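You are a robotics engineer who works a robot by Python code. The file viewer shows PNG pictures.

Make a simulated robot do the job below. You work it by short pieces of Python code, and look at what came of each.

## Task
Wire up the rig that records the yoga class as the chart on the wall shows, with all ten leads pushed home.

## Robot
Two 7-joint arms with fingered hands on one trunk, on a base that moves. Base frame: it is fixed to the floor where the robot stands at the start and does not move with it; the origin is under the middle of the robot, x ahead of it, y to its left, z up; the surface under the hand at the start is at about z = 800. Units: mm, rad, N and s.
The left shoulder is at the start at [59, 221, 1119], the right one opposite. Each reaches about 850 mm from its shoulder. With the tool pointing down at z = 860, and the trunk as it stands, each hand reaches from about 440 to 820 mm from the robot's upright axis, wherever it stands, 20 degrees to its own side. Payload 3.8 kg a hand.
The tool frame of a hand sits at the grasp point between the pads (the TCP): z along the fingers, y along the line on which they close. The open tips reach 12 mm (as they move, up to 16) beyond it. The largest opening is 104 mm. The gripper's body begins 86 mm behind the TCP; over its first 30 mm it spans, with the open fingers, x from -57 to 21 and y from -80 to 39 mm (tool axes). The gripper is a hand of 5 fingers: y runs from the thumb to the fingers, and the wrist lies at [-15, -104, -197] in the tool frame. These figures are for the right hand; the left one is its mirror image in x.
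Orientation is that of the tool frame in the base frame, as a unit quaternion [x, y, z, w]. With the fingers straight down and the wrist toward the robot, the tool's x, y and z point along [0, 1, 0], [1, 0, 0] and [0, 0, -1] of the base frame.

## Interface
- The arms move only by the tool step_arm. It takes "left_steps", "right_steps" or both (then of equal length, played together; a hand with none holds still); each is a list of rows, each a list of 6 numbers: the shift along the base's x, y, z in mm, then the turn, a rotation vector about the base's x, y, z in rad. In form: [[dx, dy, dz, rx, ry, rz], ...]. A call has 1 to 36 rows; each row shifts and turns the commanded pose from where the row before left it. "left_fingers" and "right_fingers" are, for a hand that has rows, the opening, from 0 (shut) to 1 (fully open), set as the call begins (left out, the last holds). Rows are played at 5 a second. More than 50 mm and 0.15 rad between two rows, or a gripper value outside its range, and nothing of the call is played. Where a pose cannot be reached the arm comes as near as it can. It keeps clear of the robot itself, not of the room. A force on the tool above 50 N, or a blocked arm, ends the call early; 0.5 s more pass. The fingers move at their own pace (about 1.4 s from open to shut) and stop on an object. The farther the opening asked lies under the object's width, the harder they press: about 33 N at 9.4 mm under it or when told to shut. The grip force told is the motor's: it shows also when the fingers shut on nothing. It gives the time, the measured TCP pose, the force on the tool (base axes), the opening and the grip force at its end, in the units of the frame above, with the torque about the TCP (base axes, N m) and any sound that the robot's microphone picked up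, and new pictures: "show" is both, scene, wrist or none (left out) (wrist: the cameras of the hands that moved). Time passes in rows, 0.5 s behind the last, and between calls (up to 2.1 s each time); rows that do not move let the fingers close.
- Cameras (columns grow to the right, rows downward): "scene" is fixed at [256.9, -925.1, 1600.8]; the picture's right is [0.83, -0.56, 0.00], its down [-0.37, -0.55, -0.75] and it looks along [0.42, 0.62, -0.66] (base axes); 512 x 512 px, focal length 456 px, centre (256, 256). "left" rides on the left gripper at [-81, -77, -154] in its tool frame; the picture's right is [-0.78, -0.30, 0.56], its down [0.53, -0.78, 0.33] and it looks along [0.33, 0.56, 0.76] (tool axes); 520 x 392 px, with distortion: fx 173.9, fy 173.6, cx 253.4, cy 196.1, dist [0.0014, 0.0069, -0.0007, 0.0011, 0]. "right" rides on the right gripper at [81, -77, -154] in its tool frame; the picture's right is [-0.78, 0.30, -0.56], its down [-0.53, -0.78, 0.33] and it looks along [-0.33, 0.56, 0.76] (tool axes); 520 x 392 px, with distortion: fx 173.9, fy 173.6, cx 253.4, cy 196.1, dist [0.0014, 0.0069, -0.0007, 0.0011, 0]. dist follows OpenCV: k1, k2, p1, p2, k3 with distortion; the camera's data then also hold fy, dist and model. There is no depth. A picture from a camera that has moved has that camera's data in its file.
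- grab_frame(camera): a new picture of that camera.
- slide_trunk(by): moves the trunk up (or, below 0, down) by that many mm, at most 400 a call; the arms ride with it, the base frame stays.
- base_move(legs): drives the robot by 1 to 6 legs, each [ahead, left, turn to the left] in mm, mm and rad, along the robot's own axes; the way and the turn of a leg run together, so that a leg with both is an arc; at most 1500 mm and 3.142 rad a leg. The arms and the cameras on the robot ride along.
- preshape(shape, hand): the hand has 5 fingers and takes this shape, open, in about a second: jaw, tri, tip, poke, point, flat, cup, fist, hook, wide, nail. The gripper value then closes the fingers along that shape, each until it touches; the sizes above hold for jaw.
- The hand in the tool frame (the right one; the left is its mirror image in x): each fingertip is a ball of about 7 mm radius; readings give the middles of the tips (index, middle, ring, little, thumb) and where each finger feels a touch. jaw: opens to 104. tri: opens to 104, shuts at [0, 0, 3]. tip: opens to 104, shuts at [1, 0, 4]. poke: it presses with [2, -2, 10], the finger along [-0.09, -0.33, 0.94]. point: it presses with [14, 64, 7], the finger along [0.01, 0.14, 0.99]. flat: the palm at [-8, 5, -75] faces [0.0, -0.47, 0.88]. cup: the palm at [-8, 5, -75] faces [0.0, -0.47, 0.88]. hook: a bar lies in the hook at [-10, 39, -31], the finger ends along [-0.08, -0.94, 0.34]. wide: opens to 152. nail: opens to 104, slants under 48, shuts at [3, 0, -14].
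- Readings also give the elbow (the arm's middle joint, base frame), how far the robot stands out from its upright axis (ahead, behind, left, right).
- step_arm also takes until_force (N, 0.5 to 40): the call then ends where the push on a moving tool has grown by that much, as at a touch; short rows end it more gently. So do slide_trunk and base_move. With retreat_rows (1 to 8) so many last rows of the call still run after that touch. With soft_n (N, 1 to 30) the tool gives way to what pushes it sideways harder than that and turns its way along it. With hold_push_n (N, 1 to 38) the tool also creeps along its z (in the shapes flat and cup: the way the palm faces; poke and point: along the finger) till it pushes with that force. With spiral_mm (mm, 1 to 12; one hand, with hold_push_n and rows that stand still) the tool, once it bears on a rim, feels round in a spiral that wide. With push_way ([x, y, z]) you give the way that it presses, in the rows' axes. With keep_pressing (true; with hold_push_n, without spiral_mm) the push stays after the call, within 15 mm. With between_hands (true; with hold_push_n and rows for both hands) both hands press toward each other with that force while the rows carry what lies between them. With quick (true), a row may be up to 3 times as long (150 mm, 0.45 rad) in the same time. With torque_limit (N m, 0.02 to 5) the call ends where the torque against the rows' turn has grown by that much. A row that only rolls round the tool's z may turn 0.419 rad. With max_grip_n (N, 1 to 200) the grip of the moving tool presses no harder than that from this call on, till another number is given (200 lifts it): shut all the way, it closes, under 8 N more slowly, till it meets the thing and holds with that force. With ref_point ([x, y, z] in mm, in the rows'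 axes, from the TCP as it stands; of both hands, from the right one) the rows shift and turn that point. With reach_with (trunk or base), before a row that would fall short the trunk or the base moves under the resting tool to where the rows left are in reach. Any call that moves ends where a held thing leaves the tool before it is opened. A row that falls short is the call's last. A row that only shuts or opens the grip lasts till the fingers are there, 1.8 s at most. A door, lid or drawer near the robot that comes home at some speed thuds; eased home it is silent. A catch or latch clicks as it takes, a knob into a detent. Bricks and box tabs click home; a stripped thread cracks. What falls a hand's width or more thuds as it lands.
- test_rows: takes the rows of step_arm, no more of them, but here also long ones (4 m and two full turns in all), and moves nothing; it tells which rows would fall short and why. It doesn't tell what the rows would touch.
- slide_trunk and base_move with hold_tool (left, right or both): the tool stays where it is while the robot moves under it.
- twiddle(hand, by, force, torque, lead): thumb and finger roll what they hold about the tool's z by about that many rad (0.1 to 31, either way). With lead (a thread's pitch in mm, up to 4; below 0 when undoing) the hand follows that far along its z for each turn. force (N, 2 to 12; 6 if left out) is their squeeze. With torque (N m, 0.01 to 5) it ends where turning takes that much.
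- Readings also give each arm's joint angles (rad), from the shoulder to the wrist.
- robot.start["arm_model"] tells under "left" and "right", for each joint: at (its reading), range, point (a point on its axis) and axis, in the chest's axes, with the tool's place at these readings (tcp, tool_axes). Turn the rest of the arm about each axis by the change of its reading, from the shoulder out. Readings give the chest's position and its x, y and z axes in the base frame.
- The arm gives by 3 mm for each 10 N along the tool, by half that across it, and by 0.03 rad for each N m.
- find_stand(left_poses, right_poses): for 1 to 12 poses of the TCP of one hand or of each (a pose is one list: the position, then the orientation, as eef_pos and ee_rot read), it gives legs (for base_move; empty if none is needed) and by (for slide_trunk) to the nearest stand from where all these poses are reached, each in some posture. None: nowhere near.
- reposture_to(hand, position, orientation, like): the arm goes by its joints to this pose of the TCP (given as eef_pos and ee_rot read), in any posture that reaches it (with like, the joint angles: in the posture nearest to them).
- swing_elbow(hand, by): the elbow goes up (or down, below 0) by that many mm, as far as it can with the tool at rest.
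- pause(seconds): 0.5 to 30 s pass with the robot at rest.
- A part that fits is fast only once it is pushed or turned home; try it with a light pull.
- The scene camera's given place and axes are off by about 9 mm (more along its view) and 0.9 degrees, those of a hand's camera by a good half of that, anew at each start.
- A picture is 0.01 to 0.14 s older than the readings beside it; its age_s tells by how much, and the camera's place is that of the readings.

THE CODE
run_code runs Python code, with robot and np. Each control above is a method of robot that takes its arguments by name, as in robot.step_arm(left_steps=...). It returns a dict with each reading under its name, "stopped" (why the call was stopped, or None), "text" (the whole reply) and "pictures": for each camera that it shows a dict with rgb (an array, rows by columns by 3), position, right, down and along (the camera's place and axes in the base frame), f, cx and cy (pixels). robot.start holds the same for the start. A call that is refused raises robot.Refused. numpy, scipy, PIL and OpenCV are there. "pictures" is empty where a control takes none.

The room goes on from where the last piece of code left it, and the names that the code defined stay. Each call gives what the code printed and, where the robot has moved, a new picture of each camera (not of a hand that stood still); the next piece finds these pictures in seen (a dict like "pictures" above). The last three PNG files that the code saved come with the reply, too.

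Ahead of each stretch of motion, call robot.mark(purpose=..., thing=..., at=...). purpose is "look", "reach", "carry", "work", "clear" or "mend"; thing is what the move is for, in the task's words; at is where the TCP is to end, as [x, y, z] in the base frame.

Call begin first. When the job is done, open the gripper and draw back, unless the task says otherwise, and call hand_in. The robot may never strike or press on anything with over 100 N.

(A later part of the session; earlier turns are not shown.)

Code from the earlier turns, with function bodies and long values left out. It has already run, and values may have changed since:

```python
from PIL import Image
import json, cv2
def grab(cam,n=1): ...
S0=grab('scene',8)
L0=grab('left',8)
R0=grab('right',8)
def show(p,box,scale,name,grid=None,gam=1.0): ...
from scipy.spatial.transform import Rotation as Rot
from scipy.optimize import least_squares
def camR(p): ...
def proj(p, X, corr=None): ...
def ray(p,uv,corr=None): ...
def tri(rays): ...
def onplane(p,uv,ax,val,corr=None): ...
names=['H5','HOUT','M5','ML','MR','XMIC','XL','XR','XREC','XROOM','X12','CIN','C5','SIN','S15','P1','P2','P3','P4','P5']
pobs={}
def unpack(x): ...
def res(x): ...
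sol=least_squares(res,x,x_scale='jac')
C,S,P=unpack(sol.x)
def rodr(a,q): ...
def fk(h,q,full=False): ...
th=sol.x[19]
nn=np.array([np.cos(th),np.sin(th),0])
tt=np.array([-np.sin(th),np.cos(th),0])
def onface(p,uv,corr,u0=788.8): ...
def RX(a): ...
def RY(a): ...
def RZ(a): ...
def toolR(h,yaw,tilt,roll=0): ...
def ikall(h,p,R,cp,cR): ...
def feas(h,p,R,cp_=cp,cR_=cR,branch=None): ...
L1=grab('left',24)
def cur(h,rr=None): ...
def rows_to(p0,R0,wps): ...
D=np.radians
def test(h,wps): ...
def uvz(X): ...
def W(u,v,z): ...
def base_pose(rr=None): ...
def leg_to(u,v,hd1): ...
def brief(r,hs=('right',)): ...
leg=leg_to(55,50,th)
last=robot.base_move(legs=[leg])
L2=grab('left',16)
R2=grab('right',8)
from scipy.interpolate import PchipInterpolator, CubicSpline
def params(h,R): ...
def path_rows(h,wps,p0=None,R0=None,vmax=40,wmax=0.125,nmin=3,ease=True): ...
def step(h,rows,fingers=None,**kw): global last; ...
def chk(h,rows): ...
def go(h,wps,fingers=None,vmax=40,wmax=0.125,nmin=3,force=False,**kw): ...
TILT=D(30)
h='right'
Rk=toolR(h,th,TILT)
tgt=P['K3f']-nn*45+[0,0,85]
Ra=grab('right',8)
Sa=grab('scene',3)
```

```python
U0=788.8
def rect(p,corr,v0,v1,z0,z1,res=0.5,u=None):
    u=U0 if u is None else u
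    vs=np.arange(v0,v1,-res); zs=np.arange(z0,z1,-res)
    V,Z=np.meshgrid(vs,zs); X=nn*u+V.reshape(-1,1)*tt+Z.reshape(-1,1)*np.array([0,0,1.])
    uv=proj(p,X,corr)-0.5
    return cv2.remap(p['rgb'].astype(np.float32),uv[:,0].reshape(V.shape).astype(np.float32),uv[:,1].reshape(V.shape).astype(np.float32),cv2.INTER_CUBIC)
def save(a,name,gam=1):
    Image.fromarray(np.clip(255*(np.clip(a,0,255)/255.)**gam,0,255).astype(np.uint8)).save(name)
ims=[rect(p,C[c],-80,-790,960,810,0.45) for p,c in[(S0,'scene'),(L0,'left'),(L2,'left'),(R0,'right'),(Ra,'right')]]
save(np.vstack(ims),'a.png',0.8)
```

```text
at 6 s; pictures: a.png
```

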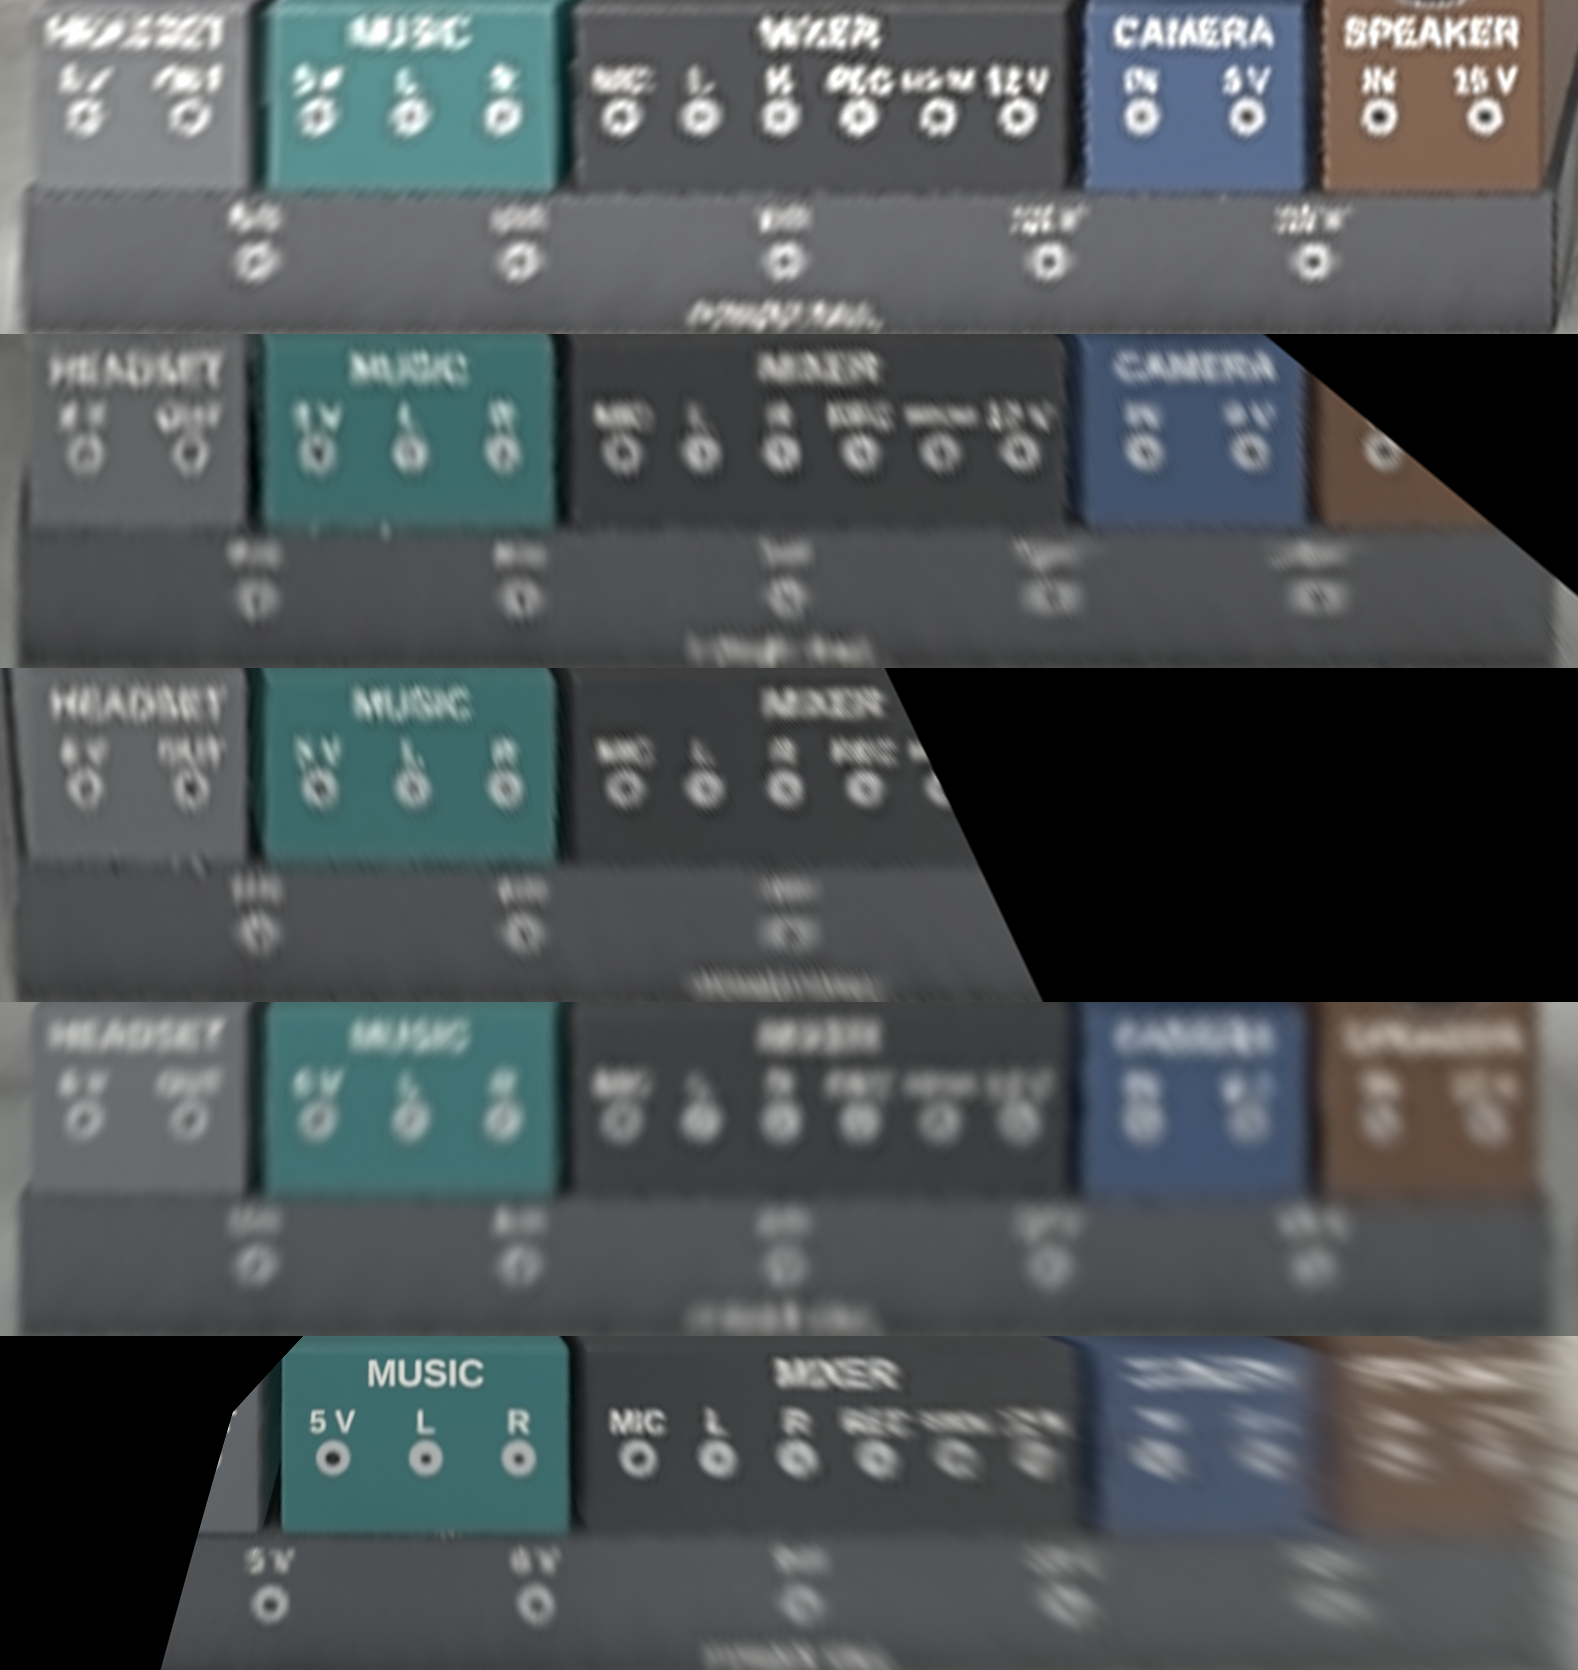

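```python
from scipy.ndimage import gaussian_filter
def Wp(k): return S[k]
def ringfit(p,corr,X0,search=10,ro=7.6,ri=2.7,sig=0.7):
    """returns pixel of ring centre, score"""
    n_=nn; t_=tt; ez=np.array([0,0,1.])
    g=p['rgb'].min(2).astype(np.float32)
    H,Wd=g.shape
    # coarse: correlation in rectified picture
    res_=0.5; m=search+11
    a=np.arange(-m,m+.01,res_); A,B=np.meshgrid(a,a)
    X=X0+A.reshape(-1,1)*t_+B.reshape(-1,1)*ez
    c,_=ray(p,(100,100),corr)
    if ((X-c)@camR(p)[:,2]).min()<10: return None
    uv=proj(p,X,corr)-0.5
    c0=proj(p,X0,corr)[0]
    if not(6<c0[0]<Wd-6 and 6<c0[1]<H-6): return None
    im=cv2.remap(g,uv[:,0].reshape(A.shape).astype(np.float32),uv[:,1].reshape(A.shape).astype(np.float32),cv2.INTER_CUBIC,borderMode=cv2.BORDER_REPLICATE)
    b=np.arange(-10,10.01,res_); Rr=np.hypot(*np.meshgrid(b,b)); T=gaussian_filter(((Rr<ro)&(Rr>ri)).astype(np.float32),2)
    cc=cv2.matchTemplate(im,T,cv2.TM_CCOEFF_NORMED); j,i=np.unravel_index(cc.argmax(),cc.shape)
    d0=np.array([a[i+20],a[j+20]])
    X1=X0+d0[0]*t_+d0[1]*ez; c1=proj(p,X1,corr)[0]
    an=np.linspace(0,6.28,24); rim=proj(p,X1+np.outer(np.cos(an),t_)*10+np.outer(np.sin(an),ez)*10,corr)
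    x0,y0=np.floor(rim.min(0)-3).astype(int); x1,y1=np.ceil(rim.max(0)+3).astype(int)
    if x0<0 or y0<0 or x1>Wd or y1>H: return None
    Hm=cv2.findHomography(rim.astype(np.float64),np.c_[np.cos(an),np.sin(an)]*10)[0]
    ss=4; xs=x0+(np.arange((x1-x0)*ss)+.5)/ss; ys=y0+(np.arange((y1-y0)*ss)+.5)/ss
    XX,YY=np.meshgrid(xs,ys); q=Hm@np.array([XX.ravel(),YY.ravel(),np.ones(XX.size)]); qa=(q[0]/q[2]).reshape(XX.shape); qb=(q[1]/q[2]).reshape(XX.shape)
    dn=lambda z:z.reshape(y1-y0,ss,x1-x0,ss).mean((1,3))
    mask=(np.hypot(dn(qa),dn(qb))<13)&(dn(qb)<8.3)
    if mask.sum()<14: return None
    y=g[y0:y1,x0:x1][mask]
    def f(x):
        r=np.hypot(qa-x[0],qb-x[1]); sg=lambda z:1/(1+np.exp(np.clip(-z/0.25,-30,30)))
        o=dn(gaussian_filter(sg(ro-r),abs(x[2])*ss))[mask]; i_=dn(gaussian_filter(sg(ri-r),abs(x[2])*ss))[mask]
        M=np.c_[o,i_,np.ones(len(o))]; w=np.linalg.lstsq(M,y,rcond=None)[0]; return M@w-y
    s=least_squares(f,[0,0,sig],diff_step=None,max_nfev=25)
    sc=1-np.sum(s.fun**2)/np.sum((y-y.mean())**2)
    X2=X1+s.x[0]*t_+s.x[1]*ez
    return proj(p,X2,corr)[0],sc,d0+s.x[:2],abs(s.x[2])
views=[]
def addview(cam,p,keys=None,search=8,thr=0.85,verbose=True):
    o={}
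    for k in keys or names:
        f=ringfit(p,C[cam],S[k],search)
        if f is not None and f[1]>thr: o[k]=f[0]
        if f is not None and verbose: print(k,f[2].round(1),round(f[1],2),end=' | ')
    views.append(dict(cam=cam,p=p,o=o)); print('\n',cam,len(o)); return views[-1]
for cam,p in[('scene',S0),('left',L0),('left',L1),('left',L2),('right',R0),('right',R2),('right',Ra)]:
    addview(cam,p,search=6 if p is not Ra else 10)
```

```text
H5 [-0.3  0.1] 0.95 | HOUT [-0. -0.] 0.91 | M5 [0.1 0.2] 0.93 | ML [-0.3  0. ] 0.98 | MR [0.2 0.1] 0.99 | XMIC [-0.5 -0.1] 0.94 | XL [-0.3  0.1] 0.97 | XR [0. 0.] 0.98 | XREC [-0.1 -0.1] 0.97 | XROOM [0.4 0. ] 0.92 | X12 [0.2 0.1] 0.96 | CIN [0.6 0.1] 0.99 | C5 [0.1 0. ] 0.97 | SIN [-0.6 -0. ] 0.94 | S15 [-0.2  0.1] 0.97 | P1 [-0.2 -0.3] 0.89 | P2 [-0.2 -0.1] 0.89 | P3 [-0.2 -0.2] 0.89 | P4 [ 0.3 -0.3] 0.9 | P5 [-0.5 -0.4] 0.88 | 
 scene 20
H5 [-0.5 -1.2] 0.94 | HOUT [-0.3 -1.2] 0.95 | M5 [ 0.3 -1.1] 0.97 | ML [-0.2 -1.2] 0.99 | MR [ 0.2 -0.8] 0.96 | XMIC [-1.1 -1. ] 0.93 | XL [-0.7 -0.8] 0.97 | XR [-0.5 -0.8] 0.98 | XREC [-0.7 -0.6] 0.97 | XROOM [-0.3 -0.5] 0.93 | X12 [-0.7 -0.5] 0.97 | CIN [-0.5 -0.3] 0.97 | C5 [-1.2 -0.4] 0.95 | P1 [ 0.3 -1.5] 0.88 | P2 [ 0.2 -1.4] 0.9 | P3 [ 0.1 -0.7] 0.88 | P4 [ 0.1 -0.5] 0.41 | P5 [-1.5 -0.8] 0.42 | 
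 left 16
H5 [-0.3 -0.9] 0.93 | HOUT [-0.4 -1.5] 0.91 | M5 [-0.1 -1. ] 0.95 | ML [-0.5 -1.1] 0.99 | MR [-0.  -0.9] 0.98 | XMIC [-1.1 -0.8] 0.95 | XL [-0.6 -0.8] 0.94 | XR [-0.5 -0.7] 0.98 | XREC [-0.6 -0.8] 0.98 | XROOM [-0.2 -0.8] 0.94 | X12 [-0.6 -0.5] 0.96 | CIN [-0.3 -0.7] 0.98 | C5 [-0.9 -0.6] 0.96 | P1 [ 0.3 -0.7] 0.87 | P2 [ 0.4 -1. ] 0.88 | P3 [ 0.4 -0.7] 0.9 | P4 [ 0.2 -0.4] 0.4 | P5 [ 4.8 -0.1] 0.57 | 
 left 16
H5 [-0.5 -1.3] 0.95 | HOUT [-0.5 -1.5] 0.94 | M5 [-0.6 -1.3] 0.95 | ML [-1.2 -1.4] 0.98 | MR [-1.  -1.5] 0.99 | XMIC [-2.2 -1.5] 0.94 | XL [-2.1 -1.6] 0.96 | XR [-2.1 -1.5] 0.97 | XREC [-2.5 -1.4] 0.96 | P1 [-0.2 -1.2] 0.79 | P2 [-0.5 -1.4] 0.86 | P3 [-1.1 -1.7] 0.38 | 
 left 10
H5 [ 0.1 -0.3] 0.95 | HOUT [ 0.  -0.3] 0.94 | M5 [ 0.  -0.5] 0.98 | ML [-0.6 -0.5] 0.99 | MR [-0.2 -0.6] 0.99 | XMIC [-0.8 -0.7] 0.97 | XL [-0.7 -0.8] 0.99 | XR [-0.7 -0.6] 0.99 | XREC [-0.5 -0.6] 0.99 | XROOM [-0.4 -0.9] 0.96 | X12 [-0.4  0.2] 0.96 | CIN [-0.1 -0.6] 0.99 | C5 [-0.3 -0.8] 0.99 | SIN [-1.3 -1.4] 0.98 | S15 [-0.9 -1.3] 0.93 | P1 [ 0.2 -0.4] 0.92 | P2 [ 0.1 -0.1] 0.87 | P3 [ 0.5 -1.5] 0.92 | P4 [ 0.1 -1.1] 0.95 | P5 [ 0.1 -1.4] 0.91 | 
 right 20
H5 [-0.6  0.1] 0.97 | HOUT [-0.2 -0.2] 0.95 | M5 [-0.4 -0.1] 0.98 | ML [-0.9  0. ] 0.98 | MR [-0.8  0.1] 0.98 | XMIC [-1.3  0.9] 0.95 | XL [-1.1  0.1] 0.98 | XR [-0.4  0.6] 0.99 | XREC [-1.2  0.1] 0.97 | XROOM [-0.5  0.7] 0.95 | X12 [0.4 0.4] 0.98 | CIN [-6.1  4.2] 0.65 | C5 [-0.2  0.7] 0.96 | SIN [15.5 10.3] 0.84 | P1 [-0.3 -0.1] 0.91 | P2 [-0.5  0.4] 0.95 | P3 [0.1 0.3] 0.95 | P4 [-0.2  0.8] 0.93 | 
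 right 16
M5 [-6.6 -2.4] 0.97 | ML [-7.2 -2.5] 0.99 | MR [-7.  -2.5] 0.99 | XMIC [-8.1 -2.5] 0.95 | XL [-7.8 -2.5] 0.99 | XR [-7.5 -2.5] 0.98 | XREC [-7.9 -2.6] 0.99 | XROOM [-7.  -2.1] 0.94 | X12 [-7.3 -2.5] 0.98 | CIN [-6.8 -2.3] 0.97 | C5 [-7.8 -2.3] 0.98 | SIN [-6.4 -2.6] 0.84 | S15 [-6.1 -1.8] 0.9 | P1 [-6.1 -2.8] 0.93 | P2 [-6.4 -2.7] 0.93 | P3 [-5.9 -2.2] 0.93 | P4 [-5.  -2.6] 0.92 | P5 [-5.9 -2.1] 0.84 | 
 right 16
at 6 s; pictures: none, as the robot has not moved
```

```python
for vw in views:
    if vw['p'] is S0: vw['po']={k:[o[2] for o in v if o[0]=='scene'][0] for k,v in pobs.items()}
    if vw['p'] is L0: vw['po']={k:o[2] for k,v in pobs.items() for o in v if o[0]=='left'}
    if vw['p'] is R0: vw['po']={k:o[2] for k,v in pobs.items() for o in v if o[0]=='right'}
views[-1]['po']={'K3f':np.array([1100,1205])/5,'Bf':np.array([1216,1022])/5,'K5f':np.array([1327,667])/5}
X0=sol.x.copy()
extra=[]   # (socket name or None, kind, value, sigma)
def BA(verbose=True):
    global C,S,P,X0,nn,tt,th,U0,ZU,ZL,VC,BAcov
    nv=len(views); x=np.r_[X0[:84],np.zeros(6*nv)]
    def res(x):
        Cc,Ss,Pp=unpack(x); r=[]
        for i,vw in enumerate(views):
            e=x[84+6*i:90+6*i]; c=Cc[vw['cam']]+e
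            if vw['o']:
                ks=list(vw['o']); r.append(((proj(vw['p'],np.array([Ss[k] for k in ks]),c)-np.array([vw['o'][k] for k in ks]))/0.15).ravel())
            if vw.get('po'):
                ks=list(vw['po']); r.append(((proj(vw['p'],np.array([Pp[k] for k in ks]),c)-np.array([vw['po'][k] for k in ks]))/0.6).ravel())
            r.append(e/(np.array([.5,.5,.5,.0015,.0015,.0015]) if vw['cam']!='scene' else 1e-4))
        r.append(Cc['scene']/[5,5,9,.009,.009,.009])
        for c in('left','right'): r.append(Cc[c]/[3,3,5,.005,.005,.005])
        for f in extra: r.append(np.atleast_1d(f(Cc,Ss,Pp)))
        return np.concatenate(r)
    s=least_squares(res,x,x_scale='jac',loss='soft_l1',f_scale=2)
    X0=s.x[:84].copy(); C,S,P=unpack(s.x); th=s.x[19]; nn=np.array([np.cos(th),np.sin(th),0]); tt=np.array([-np.sin(th),np.cos(th),0]); U0=s.x[18]; ZU,ZL=s.x[20:22]
    for i,vw in enumerate(views): vw['e']=s.x[84+6*i:90+6*i]
    BAcov=np.linalg.inv(s.jac.T@s.jac)
    if verbose:
        print('cost',s.cost,len(s.fun)); print({k:np.r_[v[:3],v[3:]*1000].round(1) for k,v in C.items()})
        print('U0,th,zu,zl,dl,zp',s.x[18:24],np.degrees(th),'sd',np.sqrt(np.diag(BAcov))[18:25]); print('sd cams',np.sqrt(np.diag(BAcov))[6:18]*np.tile([1,1,1,1e3,1e3,1e3],2))
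        print({k:round(S[k]@tt,1) for k in names})
        for vw in views[-6:]: print(vw['cam'],np.r_[vw['e'][:3],vw['e'][3:]*1e3])
BA()
print(uvz(P['K3f']))
p0,R0_=cur('right')
# fingertips in picture
tips=np.array(last['right_fingertips']); print(tips)
a=show(Ra,(195,160,305,280),12,'a.png',10,0.7)
for t in tips[[0,4]]:
    q=proj(Ra,p0+R0_@t,C['right'])[0]; d=np.linalg.norm(p0+R0_@t-Ra['position']); cv2.circle(a,(int((q[0]-195)*12),int((q[1]-160)*12)),int(7*174/d*12),(255,0,0),1)
Image.fromarray(a).save('a.png')
```

```text
cost 34.83997972780919 398
{'scene': array([  6.1,   7.6,   3.2, -12.2,  -6. ,   7.9]), 'left': array([ -0.6,   3.4, -12.5,   7.7,   1.2,   1.3]), 'right': array([ 1.1,  3. ,  1.7, -1.8,  2.7,  2.7])}
U0,th,zu,zl,dl,zp [787.78   0.14 906.15 840.57   0.06 812.21] 8.063024484509306 sd [2.02 0.   3.16 3.23 0.18 3.3  2.3 ]
sd cams [2.09 1.51 2.72 2.76 2.13 2.11 1.49 1.33 2.89 1.55 1.75 2.49]
{'H5': np.float64(-118.0), 'HOUT': np.float64(-165.6), 'M5': np.float64(-223.6), 'ML': np.float64(-265.5), 'MR': np.float64(-307.3), 'XMIC': np.float64(-361.3), 'XL': np.float64(-397.0), 'XR': np.float64(-433.1), 'XREC': np.float64(-468.9), 'XROOM': np.float64(-504.9), 'X12': np.float64(-540.9), 'CIN': np.float64(-596.7), 'C5': np.float64(-644.6), 'SIN': np.float64(-704.5), 'S15': np.float64(-752.3), 'P1': np.float64(-195.6), 'P2': np.float64(-315.2), 'P3': np.float64(-435.0), 'P4': np.float64(-554.7), 'P5': np.float64(-674.3)}
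left [ 0.24 -0.02  0.05  0.59  0.34  0.56]
left [-0.05  0.09 -0.25  0.34  0.95  0.  ]
left [-0.21  0.02  0.12 -0.38 -1.22 -0.44]
right [ 0.18  0.11  0.12 -0.82  1.14 -0.76]
right [-0.13 -0.04  0.25 -0.59 -0.64  0.51]
right [-0.02  0.   -0.37  1.33 -0.21  0.48]
[ 735.72 -323.18  812.21]
[[  0.4  24.2   4. ]
 [ -9.4  -4.  -47.6]
 [-24.5  -6.8 -54.8]
 [-37.1  -8.9 -61.7]
 [  0.3 -25.6   2.7]]
at 6 s; pictures: a.png
```

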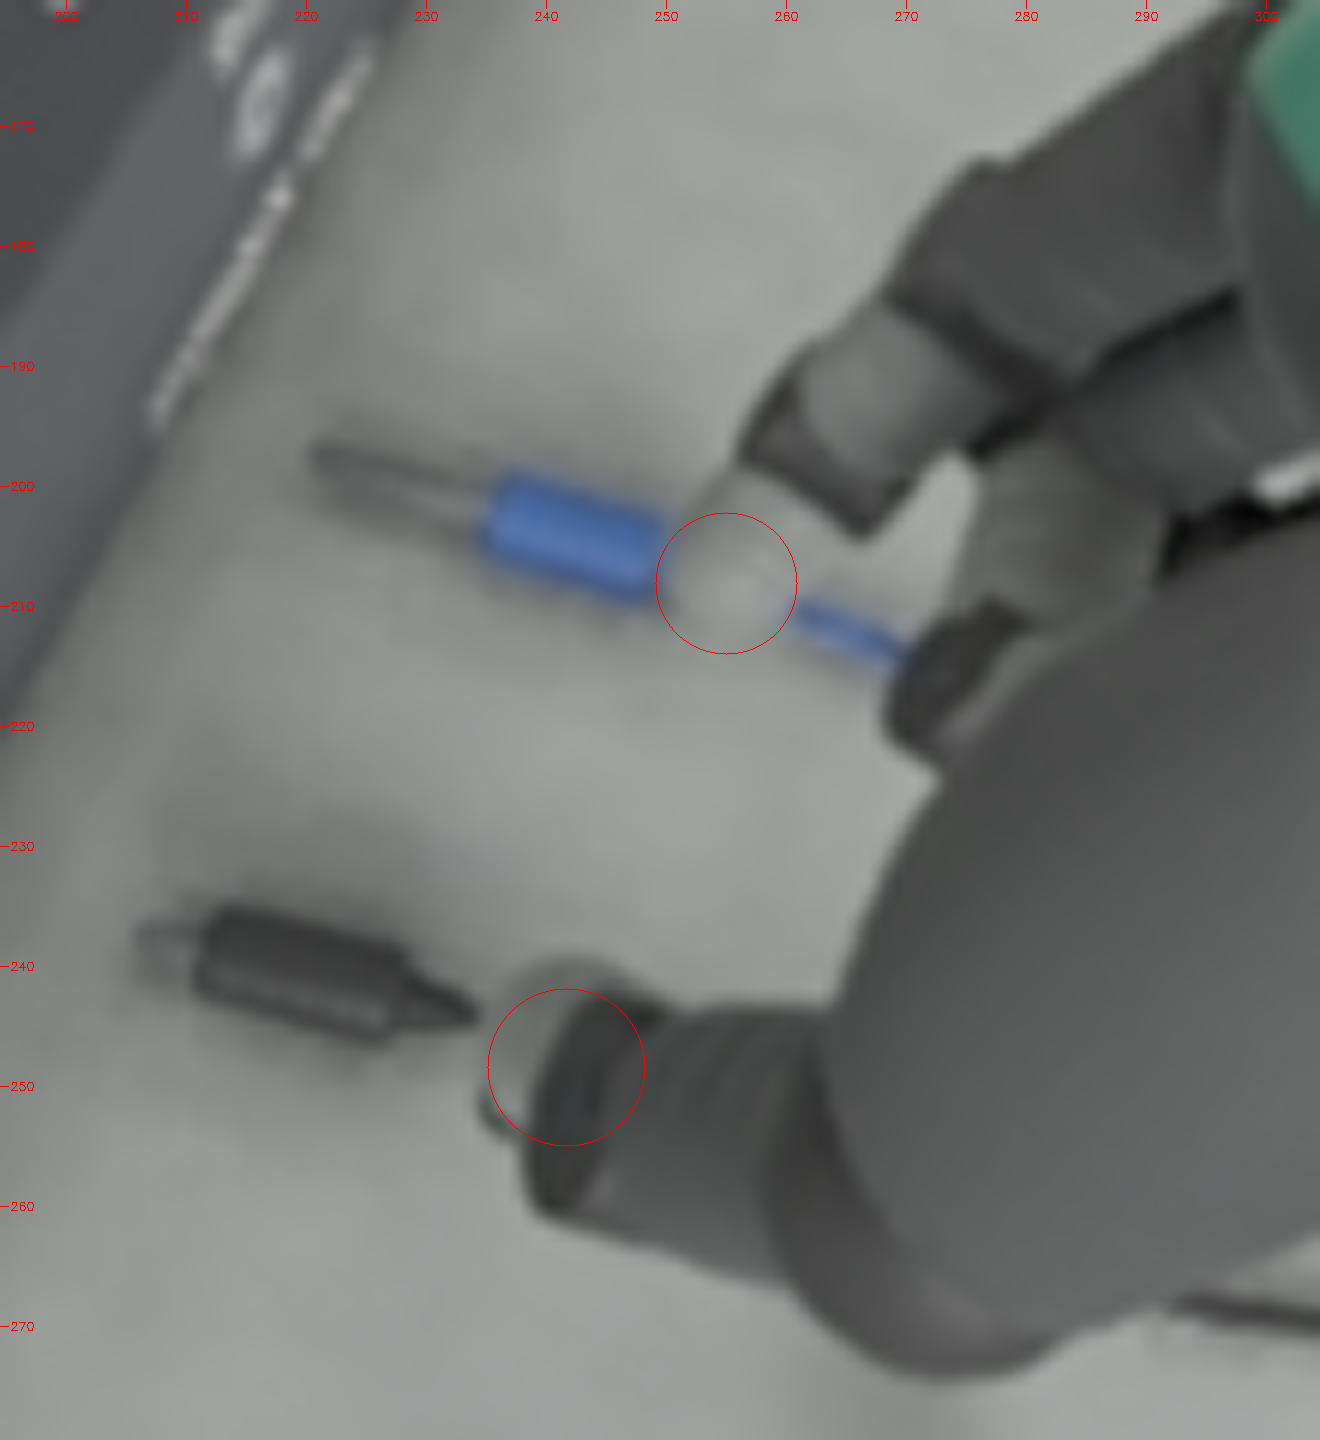

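```python
from scipy.spatial import ConvexHull
ez=np.array([0,0,1.])
def frustum_sd(p,corr,a,b,ra,rb,XX,YY):
    d=(b-a)/np.linalg.norm(b-a); e1=np.cross(d,[0.1,0.2,1]); e1/=np.linalg.norm(e1); e2=np.cross(d,e1)
    an=np.linspace(0,2*np.pi,25)[:-1]; ring=np.outer(np.cos(an),e1)+np.outer(np.sin(an),e2)
    q=proj(p,np.vstack([a+ra*ring,b+rb*ring]),corr); E=ConvexHull(q).equations
    return (E[:,0,None]*XX.ravel()+E[:,1,None]*YY.ravel()+E[:,2,None]).max(0).reshape(XX.shape)
from scipy.special import erf
DIM={'K':dict(L=26,D=12,pl=9.5,pd=5.5),'G':dict(L=26,D=12,pl=15,pd=3.5),'B':dict(L=26,D=12.5,pl=30,pd=6.3),'Y':dict(L=26,D=12.5,pl=30,pd=6.3),'W':dict(L=26,D=12.5,pl=13,pd=3.2),'R':dict(L=26,D=12.5,pl=13,pd=3.2)}
def dirv(yaw,pit=0): return np.array([np.cos(yaw)*np.cos(pit),np.sin(yaw)*np.cos(pit),np.sin(pit)])
def plug_res(vs,c,a,dm,masks,sig=None):
    out=[]
    for (p,corr),(XX,YY,m,I) in zip(vs,masks):
        L,Dd=dm['L'],dm['D']; sg=0.9 if 'dist' in p else 0.55
        al=lambda sd:0.5*(1-erf(sd/sg/1.414))
        b=al(frustum_sd(p,corr,c-a*L/2,c+a*L/2,Dd/2,Dd/2,XX,YY))
        rl=al(frustum_sd(p,corr,c-a*(L/2+10),c-a*L/2,2.2,3.8,XX,YY)); cb=al(frustum_sd(p,corr,c-a*(L/2+25),c-a*L/2,1.9,1.9,XX,YY))
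        pin=al(frustum_sd(p,corr,c+a*L/2,c+a*(L/2+dm['pl']),dm['pd']/2,dm['pd']/2,XX,YY))
        al_=np.maximum(b,np.maximum(rl,cb)); pin=pin*(1-al_)
        halo=gaussian_filter(al_,3 if 'dist' in p else 2)*(1-al_)
        M=np.c_[al_[m],pin[m],(1-al_-pin)[m],halo[m]]; y=I[m]
        w=np.linalg.lstsq(M,y,rcond=None)[0]; out.append((M@w-y).ravel()/8)
    return np.concatenate(out)
def mkmasks(vs,c,a,dm,back=12,pad=5,front=None):
    ms=[]
    for p,corr in vs:
        L=dm['L']; fr=dm['pl']+3 if front is None else front
        q=proj(p,np.array([c-a*(L/2+back),c+a*(L/2+fr)]),corr); H,Wd=p['rgb'].shape[:2]
        x0,y0=np.maximum(np.floor(q.min(0)-18),0).astype(int); x1,y1=np.minimum(np.ceil(q.max(0)+18),[Wd,H]).astype(int)
        XX,YY=np.meshgrid(np.arange(x0,x1)+.5,np.arange(y0,y1)+.5)
        m=frustum_sd(p,corr,c-a*(L/2+back),c+a*(L/2+fr),dm['D']/2+pad,dm['D']/2+pad,XX,YY)<0
        ms.append((XX,YY,m,p['rgb'][y0:y1,x0:x1].astype(float)))
    return ms
def drawplug(p,corr,c,a,dm,half=30,scale=12,gam=0.75,marks=()):
    q=proj(p,c,corr)[0]; H,Wd=p['rgb'].shape[:2]
    x0=int(np.clip(q[0]-half,0,Wd-2*half)); y0=int(np.clip(q[1]-half,0,H-2*half))
    im=show(p,(x0,y0,x0+2*half,y0+2*half),scale,'/tmp/_t.png',None,gam)
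    e1=np.cross(a,[0.1,0.2,1]); e1/=np.linalg.norm(e1); e2=np.cross(a,e1); an=np.linspace(0,2*np.pi,25)[:-1]; ring=np.outer(np.cos(an),e1)+np.outer(np.sin(an),e2)
    L=dm['L']
    for s0,s1,r in[(-L/2,L/2,dm['D']/2),(L/2,L/2+dm['pl'],dm['pd']/2)]:
        qq=((proj(p,np.vstack([c+a*s0+r*ring,c+a*s1+r*ring]),corr)-[x0,y0])*scale).astype(np.int32)
        cv2.polylines(im,[cv2.convexHull(qq)],True,(255,0,255),1)
    for X in marks:
        qq=((proj(p,X,corr)[0]-[x0,y0])*scale).astype(int); cv2.drawMarker(im,(int(qq[0]),int(qq[1])),(0,255,0),cv2.MARKER_CROSS,14,1)
    return im
def fitplug(vs,c0,yaw0,kind,free=(),pit0=0,name='a.png',back=10):
    dm=dict(DIM[kind]); c=np.array(c0,float); yaw=yaw0; pit=pit0
    for it in range(3):
        ms=mkmasks(vs,c,dirv(yaw,pit),dm,back=back,pad=7 if it==0 else 4.5)
        def un(x):
            d=dict(dm); cc=c+[x[0],x[1],0]; pp=pit
            for k,v in zip(free,x[3:]):
                if k=='z': cc[2]+=v
                elif k=='pit': pp=pit+v/20
                else: d[k]=dm[k]+v
            return cc,yaw+x[2]/20,pp,d
        def f(x):
            cc,y,pp,d=un(x-10); return plug_res(vs,cc,dirv(y,pp),d,ms)
        s=least_squares(f,np.full(3+len(free),10.),diff_step=0.01,loss='soft_l1',max_nfev=30)
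        c,yaw,pit,dm=un(s.x-10)
    print('plug',kind,'uvz',uvz(c),'yaw rel',round(np.degrees(yaw-th),1),'pit',round(np.degrees(pit),1),{k:round(v,1) for k,v in dm.items()},'rms',np.sqrt(np.mean(s.fun**2)).round(2))
    if name: Image.fromarray(np.hstack([drawplug(p,corr,c,dirv(yaw,pit),dm,*((30,12) if 'dist' in p else (20,18))) for p,corr in vs])).save(name)
    return c,yaw,pit,dm
c,yaw,pit,dm=fitplug([(Ra,C['right']),(Sa,C['scene'])],P['K3f'],th,'K',free=('L','D','z'))
_=fitplug([(S0,C['scene'])],P['K5n'],th+np.pi,'K',free=('L','D','pl','pd'),name='b.png')
_=fitplug([(S0,C['scene']),(L1,C['left'])],P['Yr'],th-np.pi/2,'Y',free=('L','D','z'),name='c.png')
```

```text
plug K uvz [ 736.12 -323.99  809.97] yaw rel 4.2 pit 0.0 {'L': np.float64(23.5), 'D': np.float64(13.6), 'pl': 9.5, 'pd': 5.5} rms 1.3
plug K uvz [ 326.18 -621.    812.21] yaw rel 186.1 pit 0.0 {'L': np.float64(19.9), 'D': np.float64(13.2), 'pl': np.float64(11.3), 'pd': np.float64(5.2)} rms 2.58
plug Y uvz [ 478.07 -448.01  813.08] yaw rel -93.9 pit 0.0 {'L': np.float64(22.7), 'D': np.float64(11.4), 'pl': 30, 'pd': 6.3} rms 2.16
at 6 s; pictures: b.png, _t.png, c.png
```

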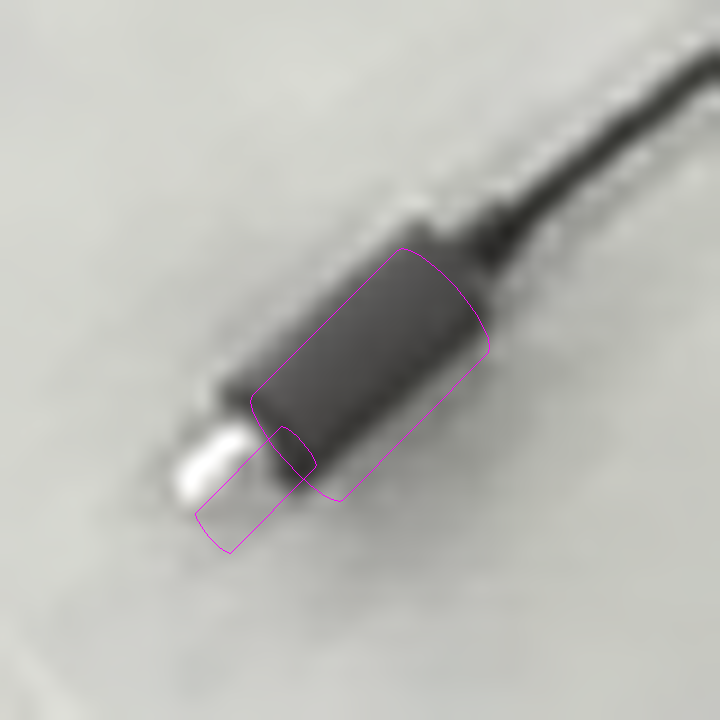

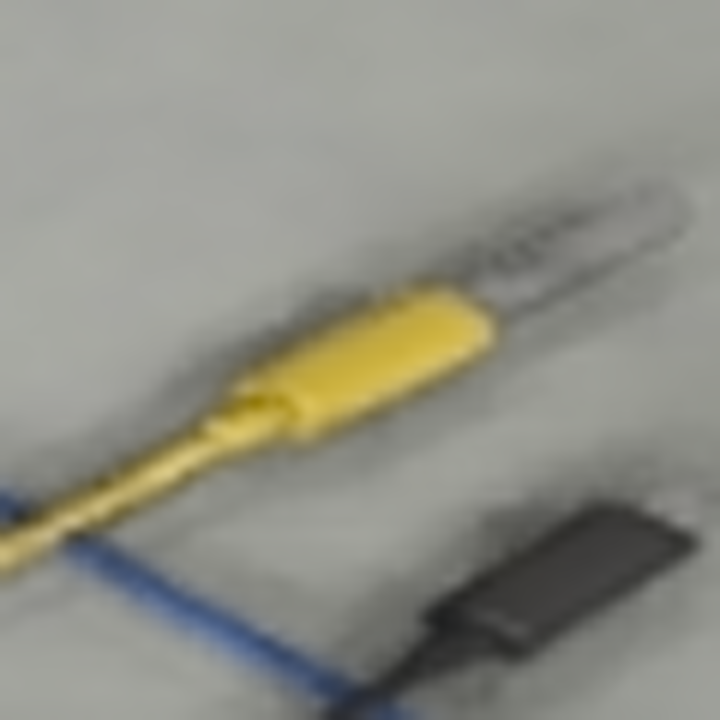

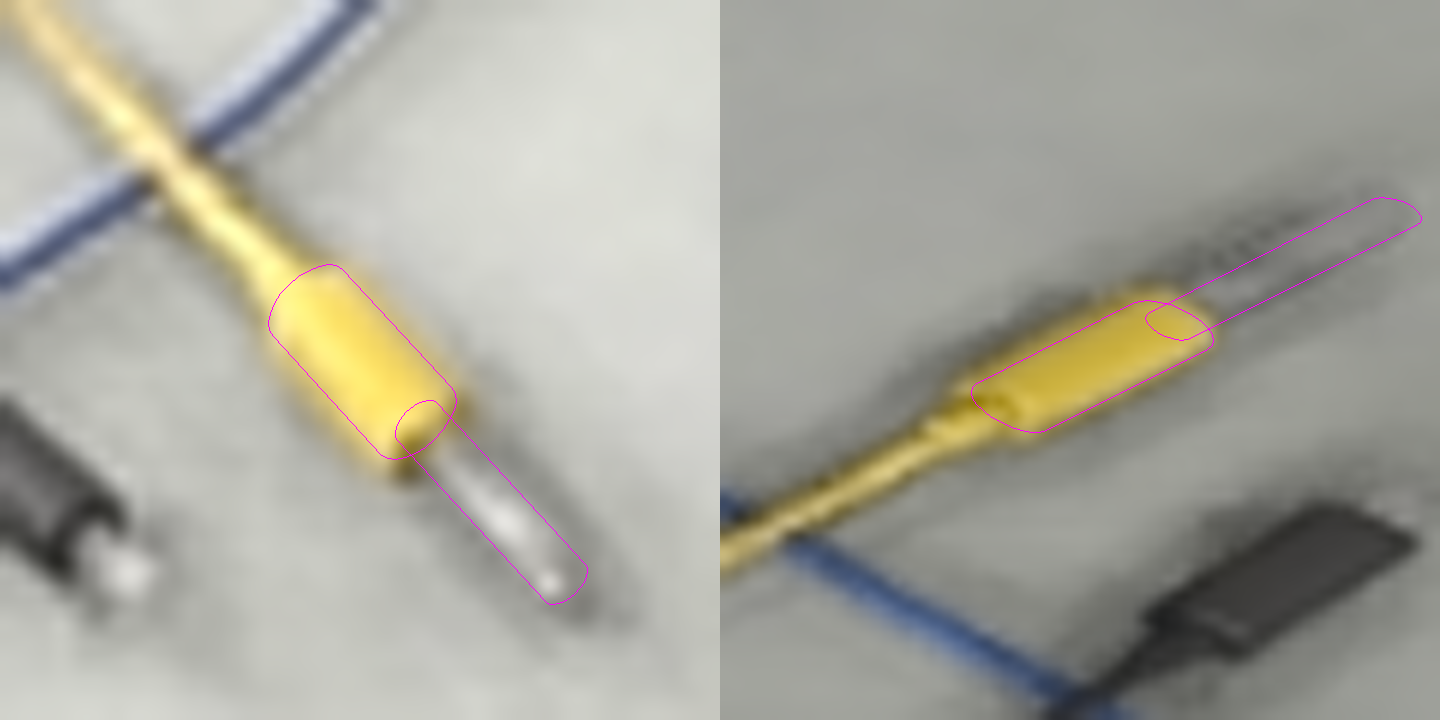

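```python
def show(p,box,scale,name,grid=None,gam=1.0):
    x0,y0,x1,y1=[int(v) for v in box]
    a=np.clip(p['rgb'][y0:y1,x0:x1],0,255).astype(np.float32)
    a=255*(a/255.)**gam
    a=cv2.resize(a.astype(np.float32),None,fx=scale,fy=scale,interpolation=cv2.INTER_CUBIC)
    a=np.clip(a,0,255).astype(np.uint8).copy()
    if grid:
        for x in range((x0//grid+1)*grid,x1,grid):
            X=int((x-x0)*scale); cv2.line(a,(X,0),(X,8),(255,0,0),1); cv2.putText(a,str(x),(X-12,20),0,0.4,(255,0,0),1)
        for y in range((y0//grid+1)*grid,y1,grid):
            Y=int((y-y0)*scale); cv2.line(a,(0,Y),(8,Y),(255,0,0),1); cv2.putText(a,str(y),(10,Y+4),0,0.4,(255,0,0),1)
    if name and not name.startswith('/tmp'): Image.fromarray(a).save(name)
    return a
def alphamap(I,m,kind):
    r,g,b=I[...,0],I[...,1],I[...,2]; lum=I.mean(2); sm=lum+15
    if kind=='K':
        lo=np.percentile(lum[m],15); hi=np.percentile(lum[m],75); t=lo+0.45*(hi-lo); return np.clip(0.5+(t-lum)/(0.6*(hi-lo)+1),0,1)
    if kind=='W':
        hi=np.percentile(lum[m],85); lo=np.percentile(lum[m],35); t=(hi+lo)/2; return np.clip(0.5+(lum-t)/(0.8*(hi-lo)+1),0,1)
    f={'Y':(r+g)/2-b,'B':b-(r+g)/2,'R':r-(g+b)/2,'G':g-(r+b)/2}[kind]/np.sqrt(sm)
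    hi=np.percentile(f[m],85); lo=np.percentile(f[m],15); return np.clip(0.5+(f-(hi+lo)/2)/(0.8*(hi-lo)),0,1)
def plug_res(vs,c,a,dm,masks):
    out=[]
    for (p,corr),(XX,YY,m,A) in zip(vs,masks):
        L,Dd=dm['L'],dm['D']; sg=0.7 if 'dist' in p else 0.5
        al=lambda sd:0.5*(1-erf(sd/sg/1.414))
        b=al(frustum_sd(p,corr,c-a*L/2,c+a*L/2,Dd/2,Dd/2,XX,YY))
        rl=al(frustum_sd(p,corr,c-a*(L/2+9),c-a*L/2,2.2,3.6,XX,YY)); cb=al(frustum_sd(p,corr,c-a*(L/2+25),c-a*L/2,1.8,1.8,XX,YY))
        out.append((np.maximum(b,np.maximum(rl,cb))-A)[m]*3)
    return np.concatenate(out)
def fitplug(vs,c0,yaw0,kind,free=(),pit0=0,name='a.png',back=12):
    dm=dict(DIM[kind]); c=np.array(c0,float); yaw=yaw0; pit=pit0
    for it in range(3):
        ms=[(XX,YY,m,alphamap(I,m,kind)) for XX,YY,m,I in mkmasks(vs,c,dirv(yaw,pit),dm,back=back,pad=7 if it==0 else 4.5,front=5)]
        def un(x):
            d=dict(dm); cc=c+[x[0],x[1],0]; pp=pit
            for k,v in zip(free,x[3:]):
                if k=='z': cc[2]+=v
                elif k=='pit': pp=pit+v/20
                else: d[k]=dm[k]+v
            return cc,yaw+x[2]/20,pp,d
        def f(x):
            cc,y,pp,d=un(x-10); return plug_res(vs,cc,dirv(y,pp),d,ms)
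        s=least_squares(f,np.full(3+len(free),10.),diff_step=0.01,loss='soft_l1',max_nfev=30)
        c,yaw,pit,dm=un(s.x-10)
    print('plug',kind,'uvz',uvz(c),'yaw rel',round(np.degrees(yaw-th),1),'pit',round(np.degrees(pit),1),{k:float(round(v,1)) for k,v in dm.items()},'rms',np.sqrt(np.mean(s.fun**2)).round(2))
    if name: Image.fromarray(np.hstack([drawplug(p,corr,c,dirv(yaw,pit),dm,*((30,12) if 'dist' in p else (20,18))) for p,corr in vs])).save(name)
    return c,yaw,pit,dm
c,yaw,pit,dm=fitplug([(Ra,C['right']),(Sa,C['scene'])],P['K3f'],th,'K',free=('L','D','z'))
_=fitplug([(S0,C['scene']),(R0,C['right'])],P['K5n'],th+np.pi,'K',free=('L','D'),name='b.png')
_=fitplug([(S0,C['scene']),(L1,C['left'])],P['Yr'],th-np.pi/2,'Y',free=('L','D','z'),name=None)
_=fitplug([(S0,C['scene']),(L1,C['left'])],P['Rr'],th-np.pi/2,'R',free=('L','D','z'),name=None)
_=fitplug([(S0,C['scene']),(L1,C['left'])],P['Gn'],th-np.pi,'G',free=('L','D','z'),name=None)
_=fitplug([(S0,C['scene']),(L1,C['left'])],P['Wl'],th+np.pi/2,'W',free=('L','D','z'),name='c.png')
```

```text
plug K uvz [ 735.74 -323.9   809.82] yaw rel 3.6 pit 0.0 {'L': 25.6, 'D': 13.6, 'pl': 9.5, 'pd': 5.5} rms 0.45
plug K uvz [ 327.24 -619.38  812.21] yaw rel 182.7 pit 0.0 {'L': 23.7, 'D': 13.2, 'pl': 9.5, 'pd': 5.5} rms 0.6
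plug Y uvz [ 478.87 -447.19  811.92] yaw rel -93.8 pit 0.0 {'L': 25.3, 'D': 13.3, 'pl': 30.0, 'pd': 6.3} rms 0.32
plug R uvz [ 551.66 -251.04  813.21] yaw rel -94.9 pit 0.0 {'L': 24.0, 'D': 13.1, 'pl': 13.0, 'pd': 3.2} rms 0.33
plug G uvz [ 328.67 -140.71  810.43] yaw rel -181.4 pit 0.0 {'L': 24.7, 'D': 12.5, 'pl': 15.0, 'pd': 3.5} rms 0.27
plug W uvz [ 382.82 -274.72  812.7 ] yaw rel 93.1 pit 0.0 {'L': 19.6, 'D': 10.9, 'pl': 13.0, 'pd': 3.2} rms 0.61
at 6 s; pictures: a.png, b.png, c.png
```

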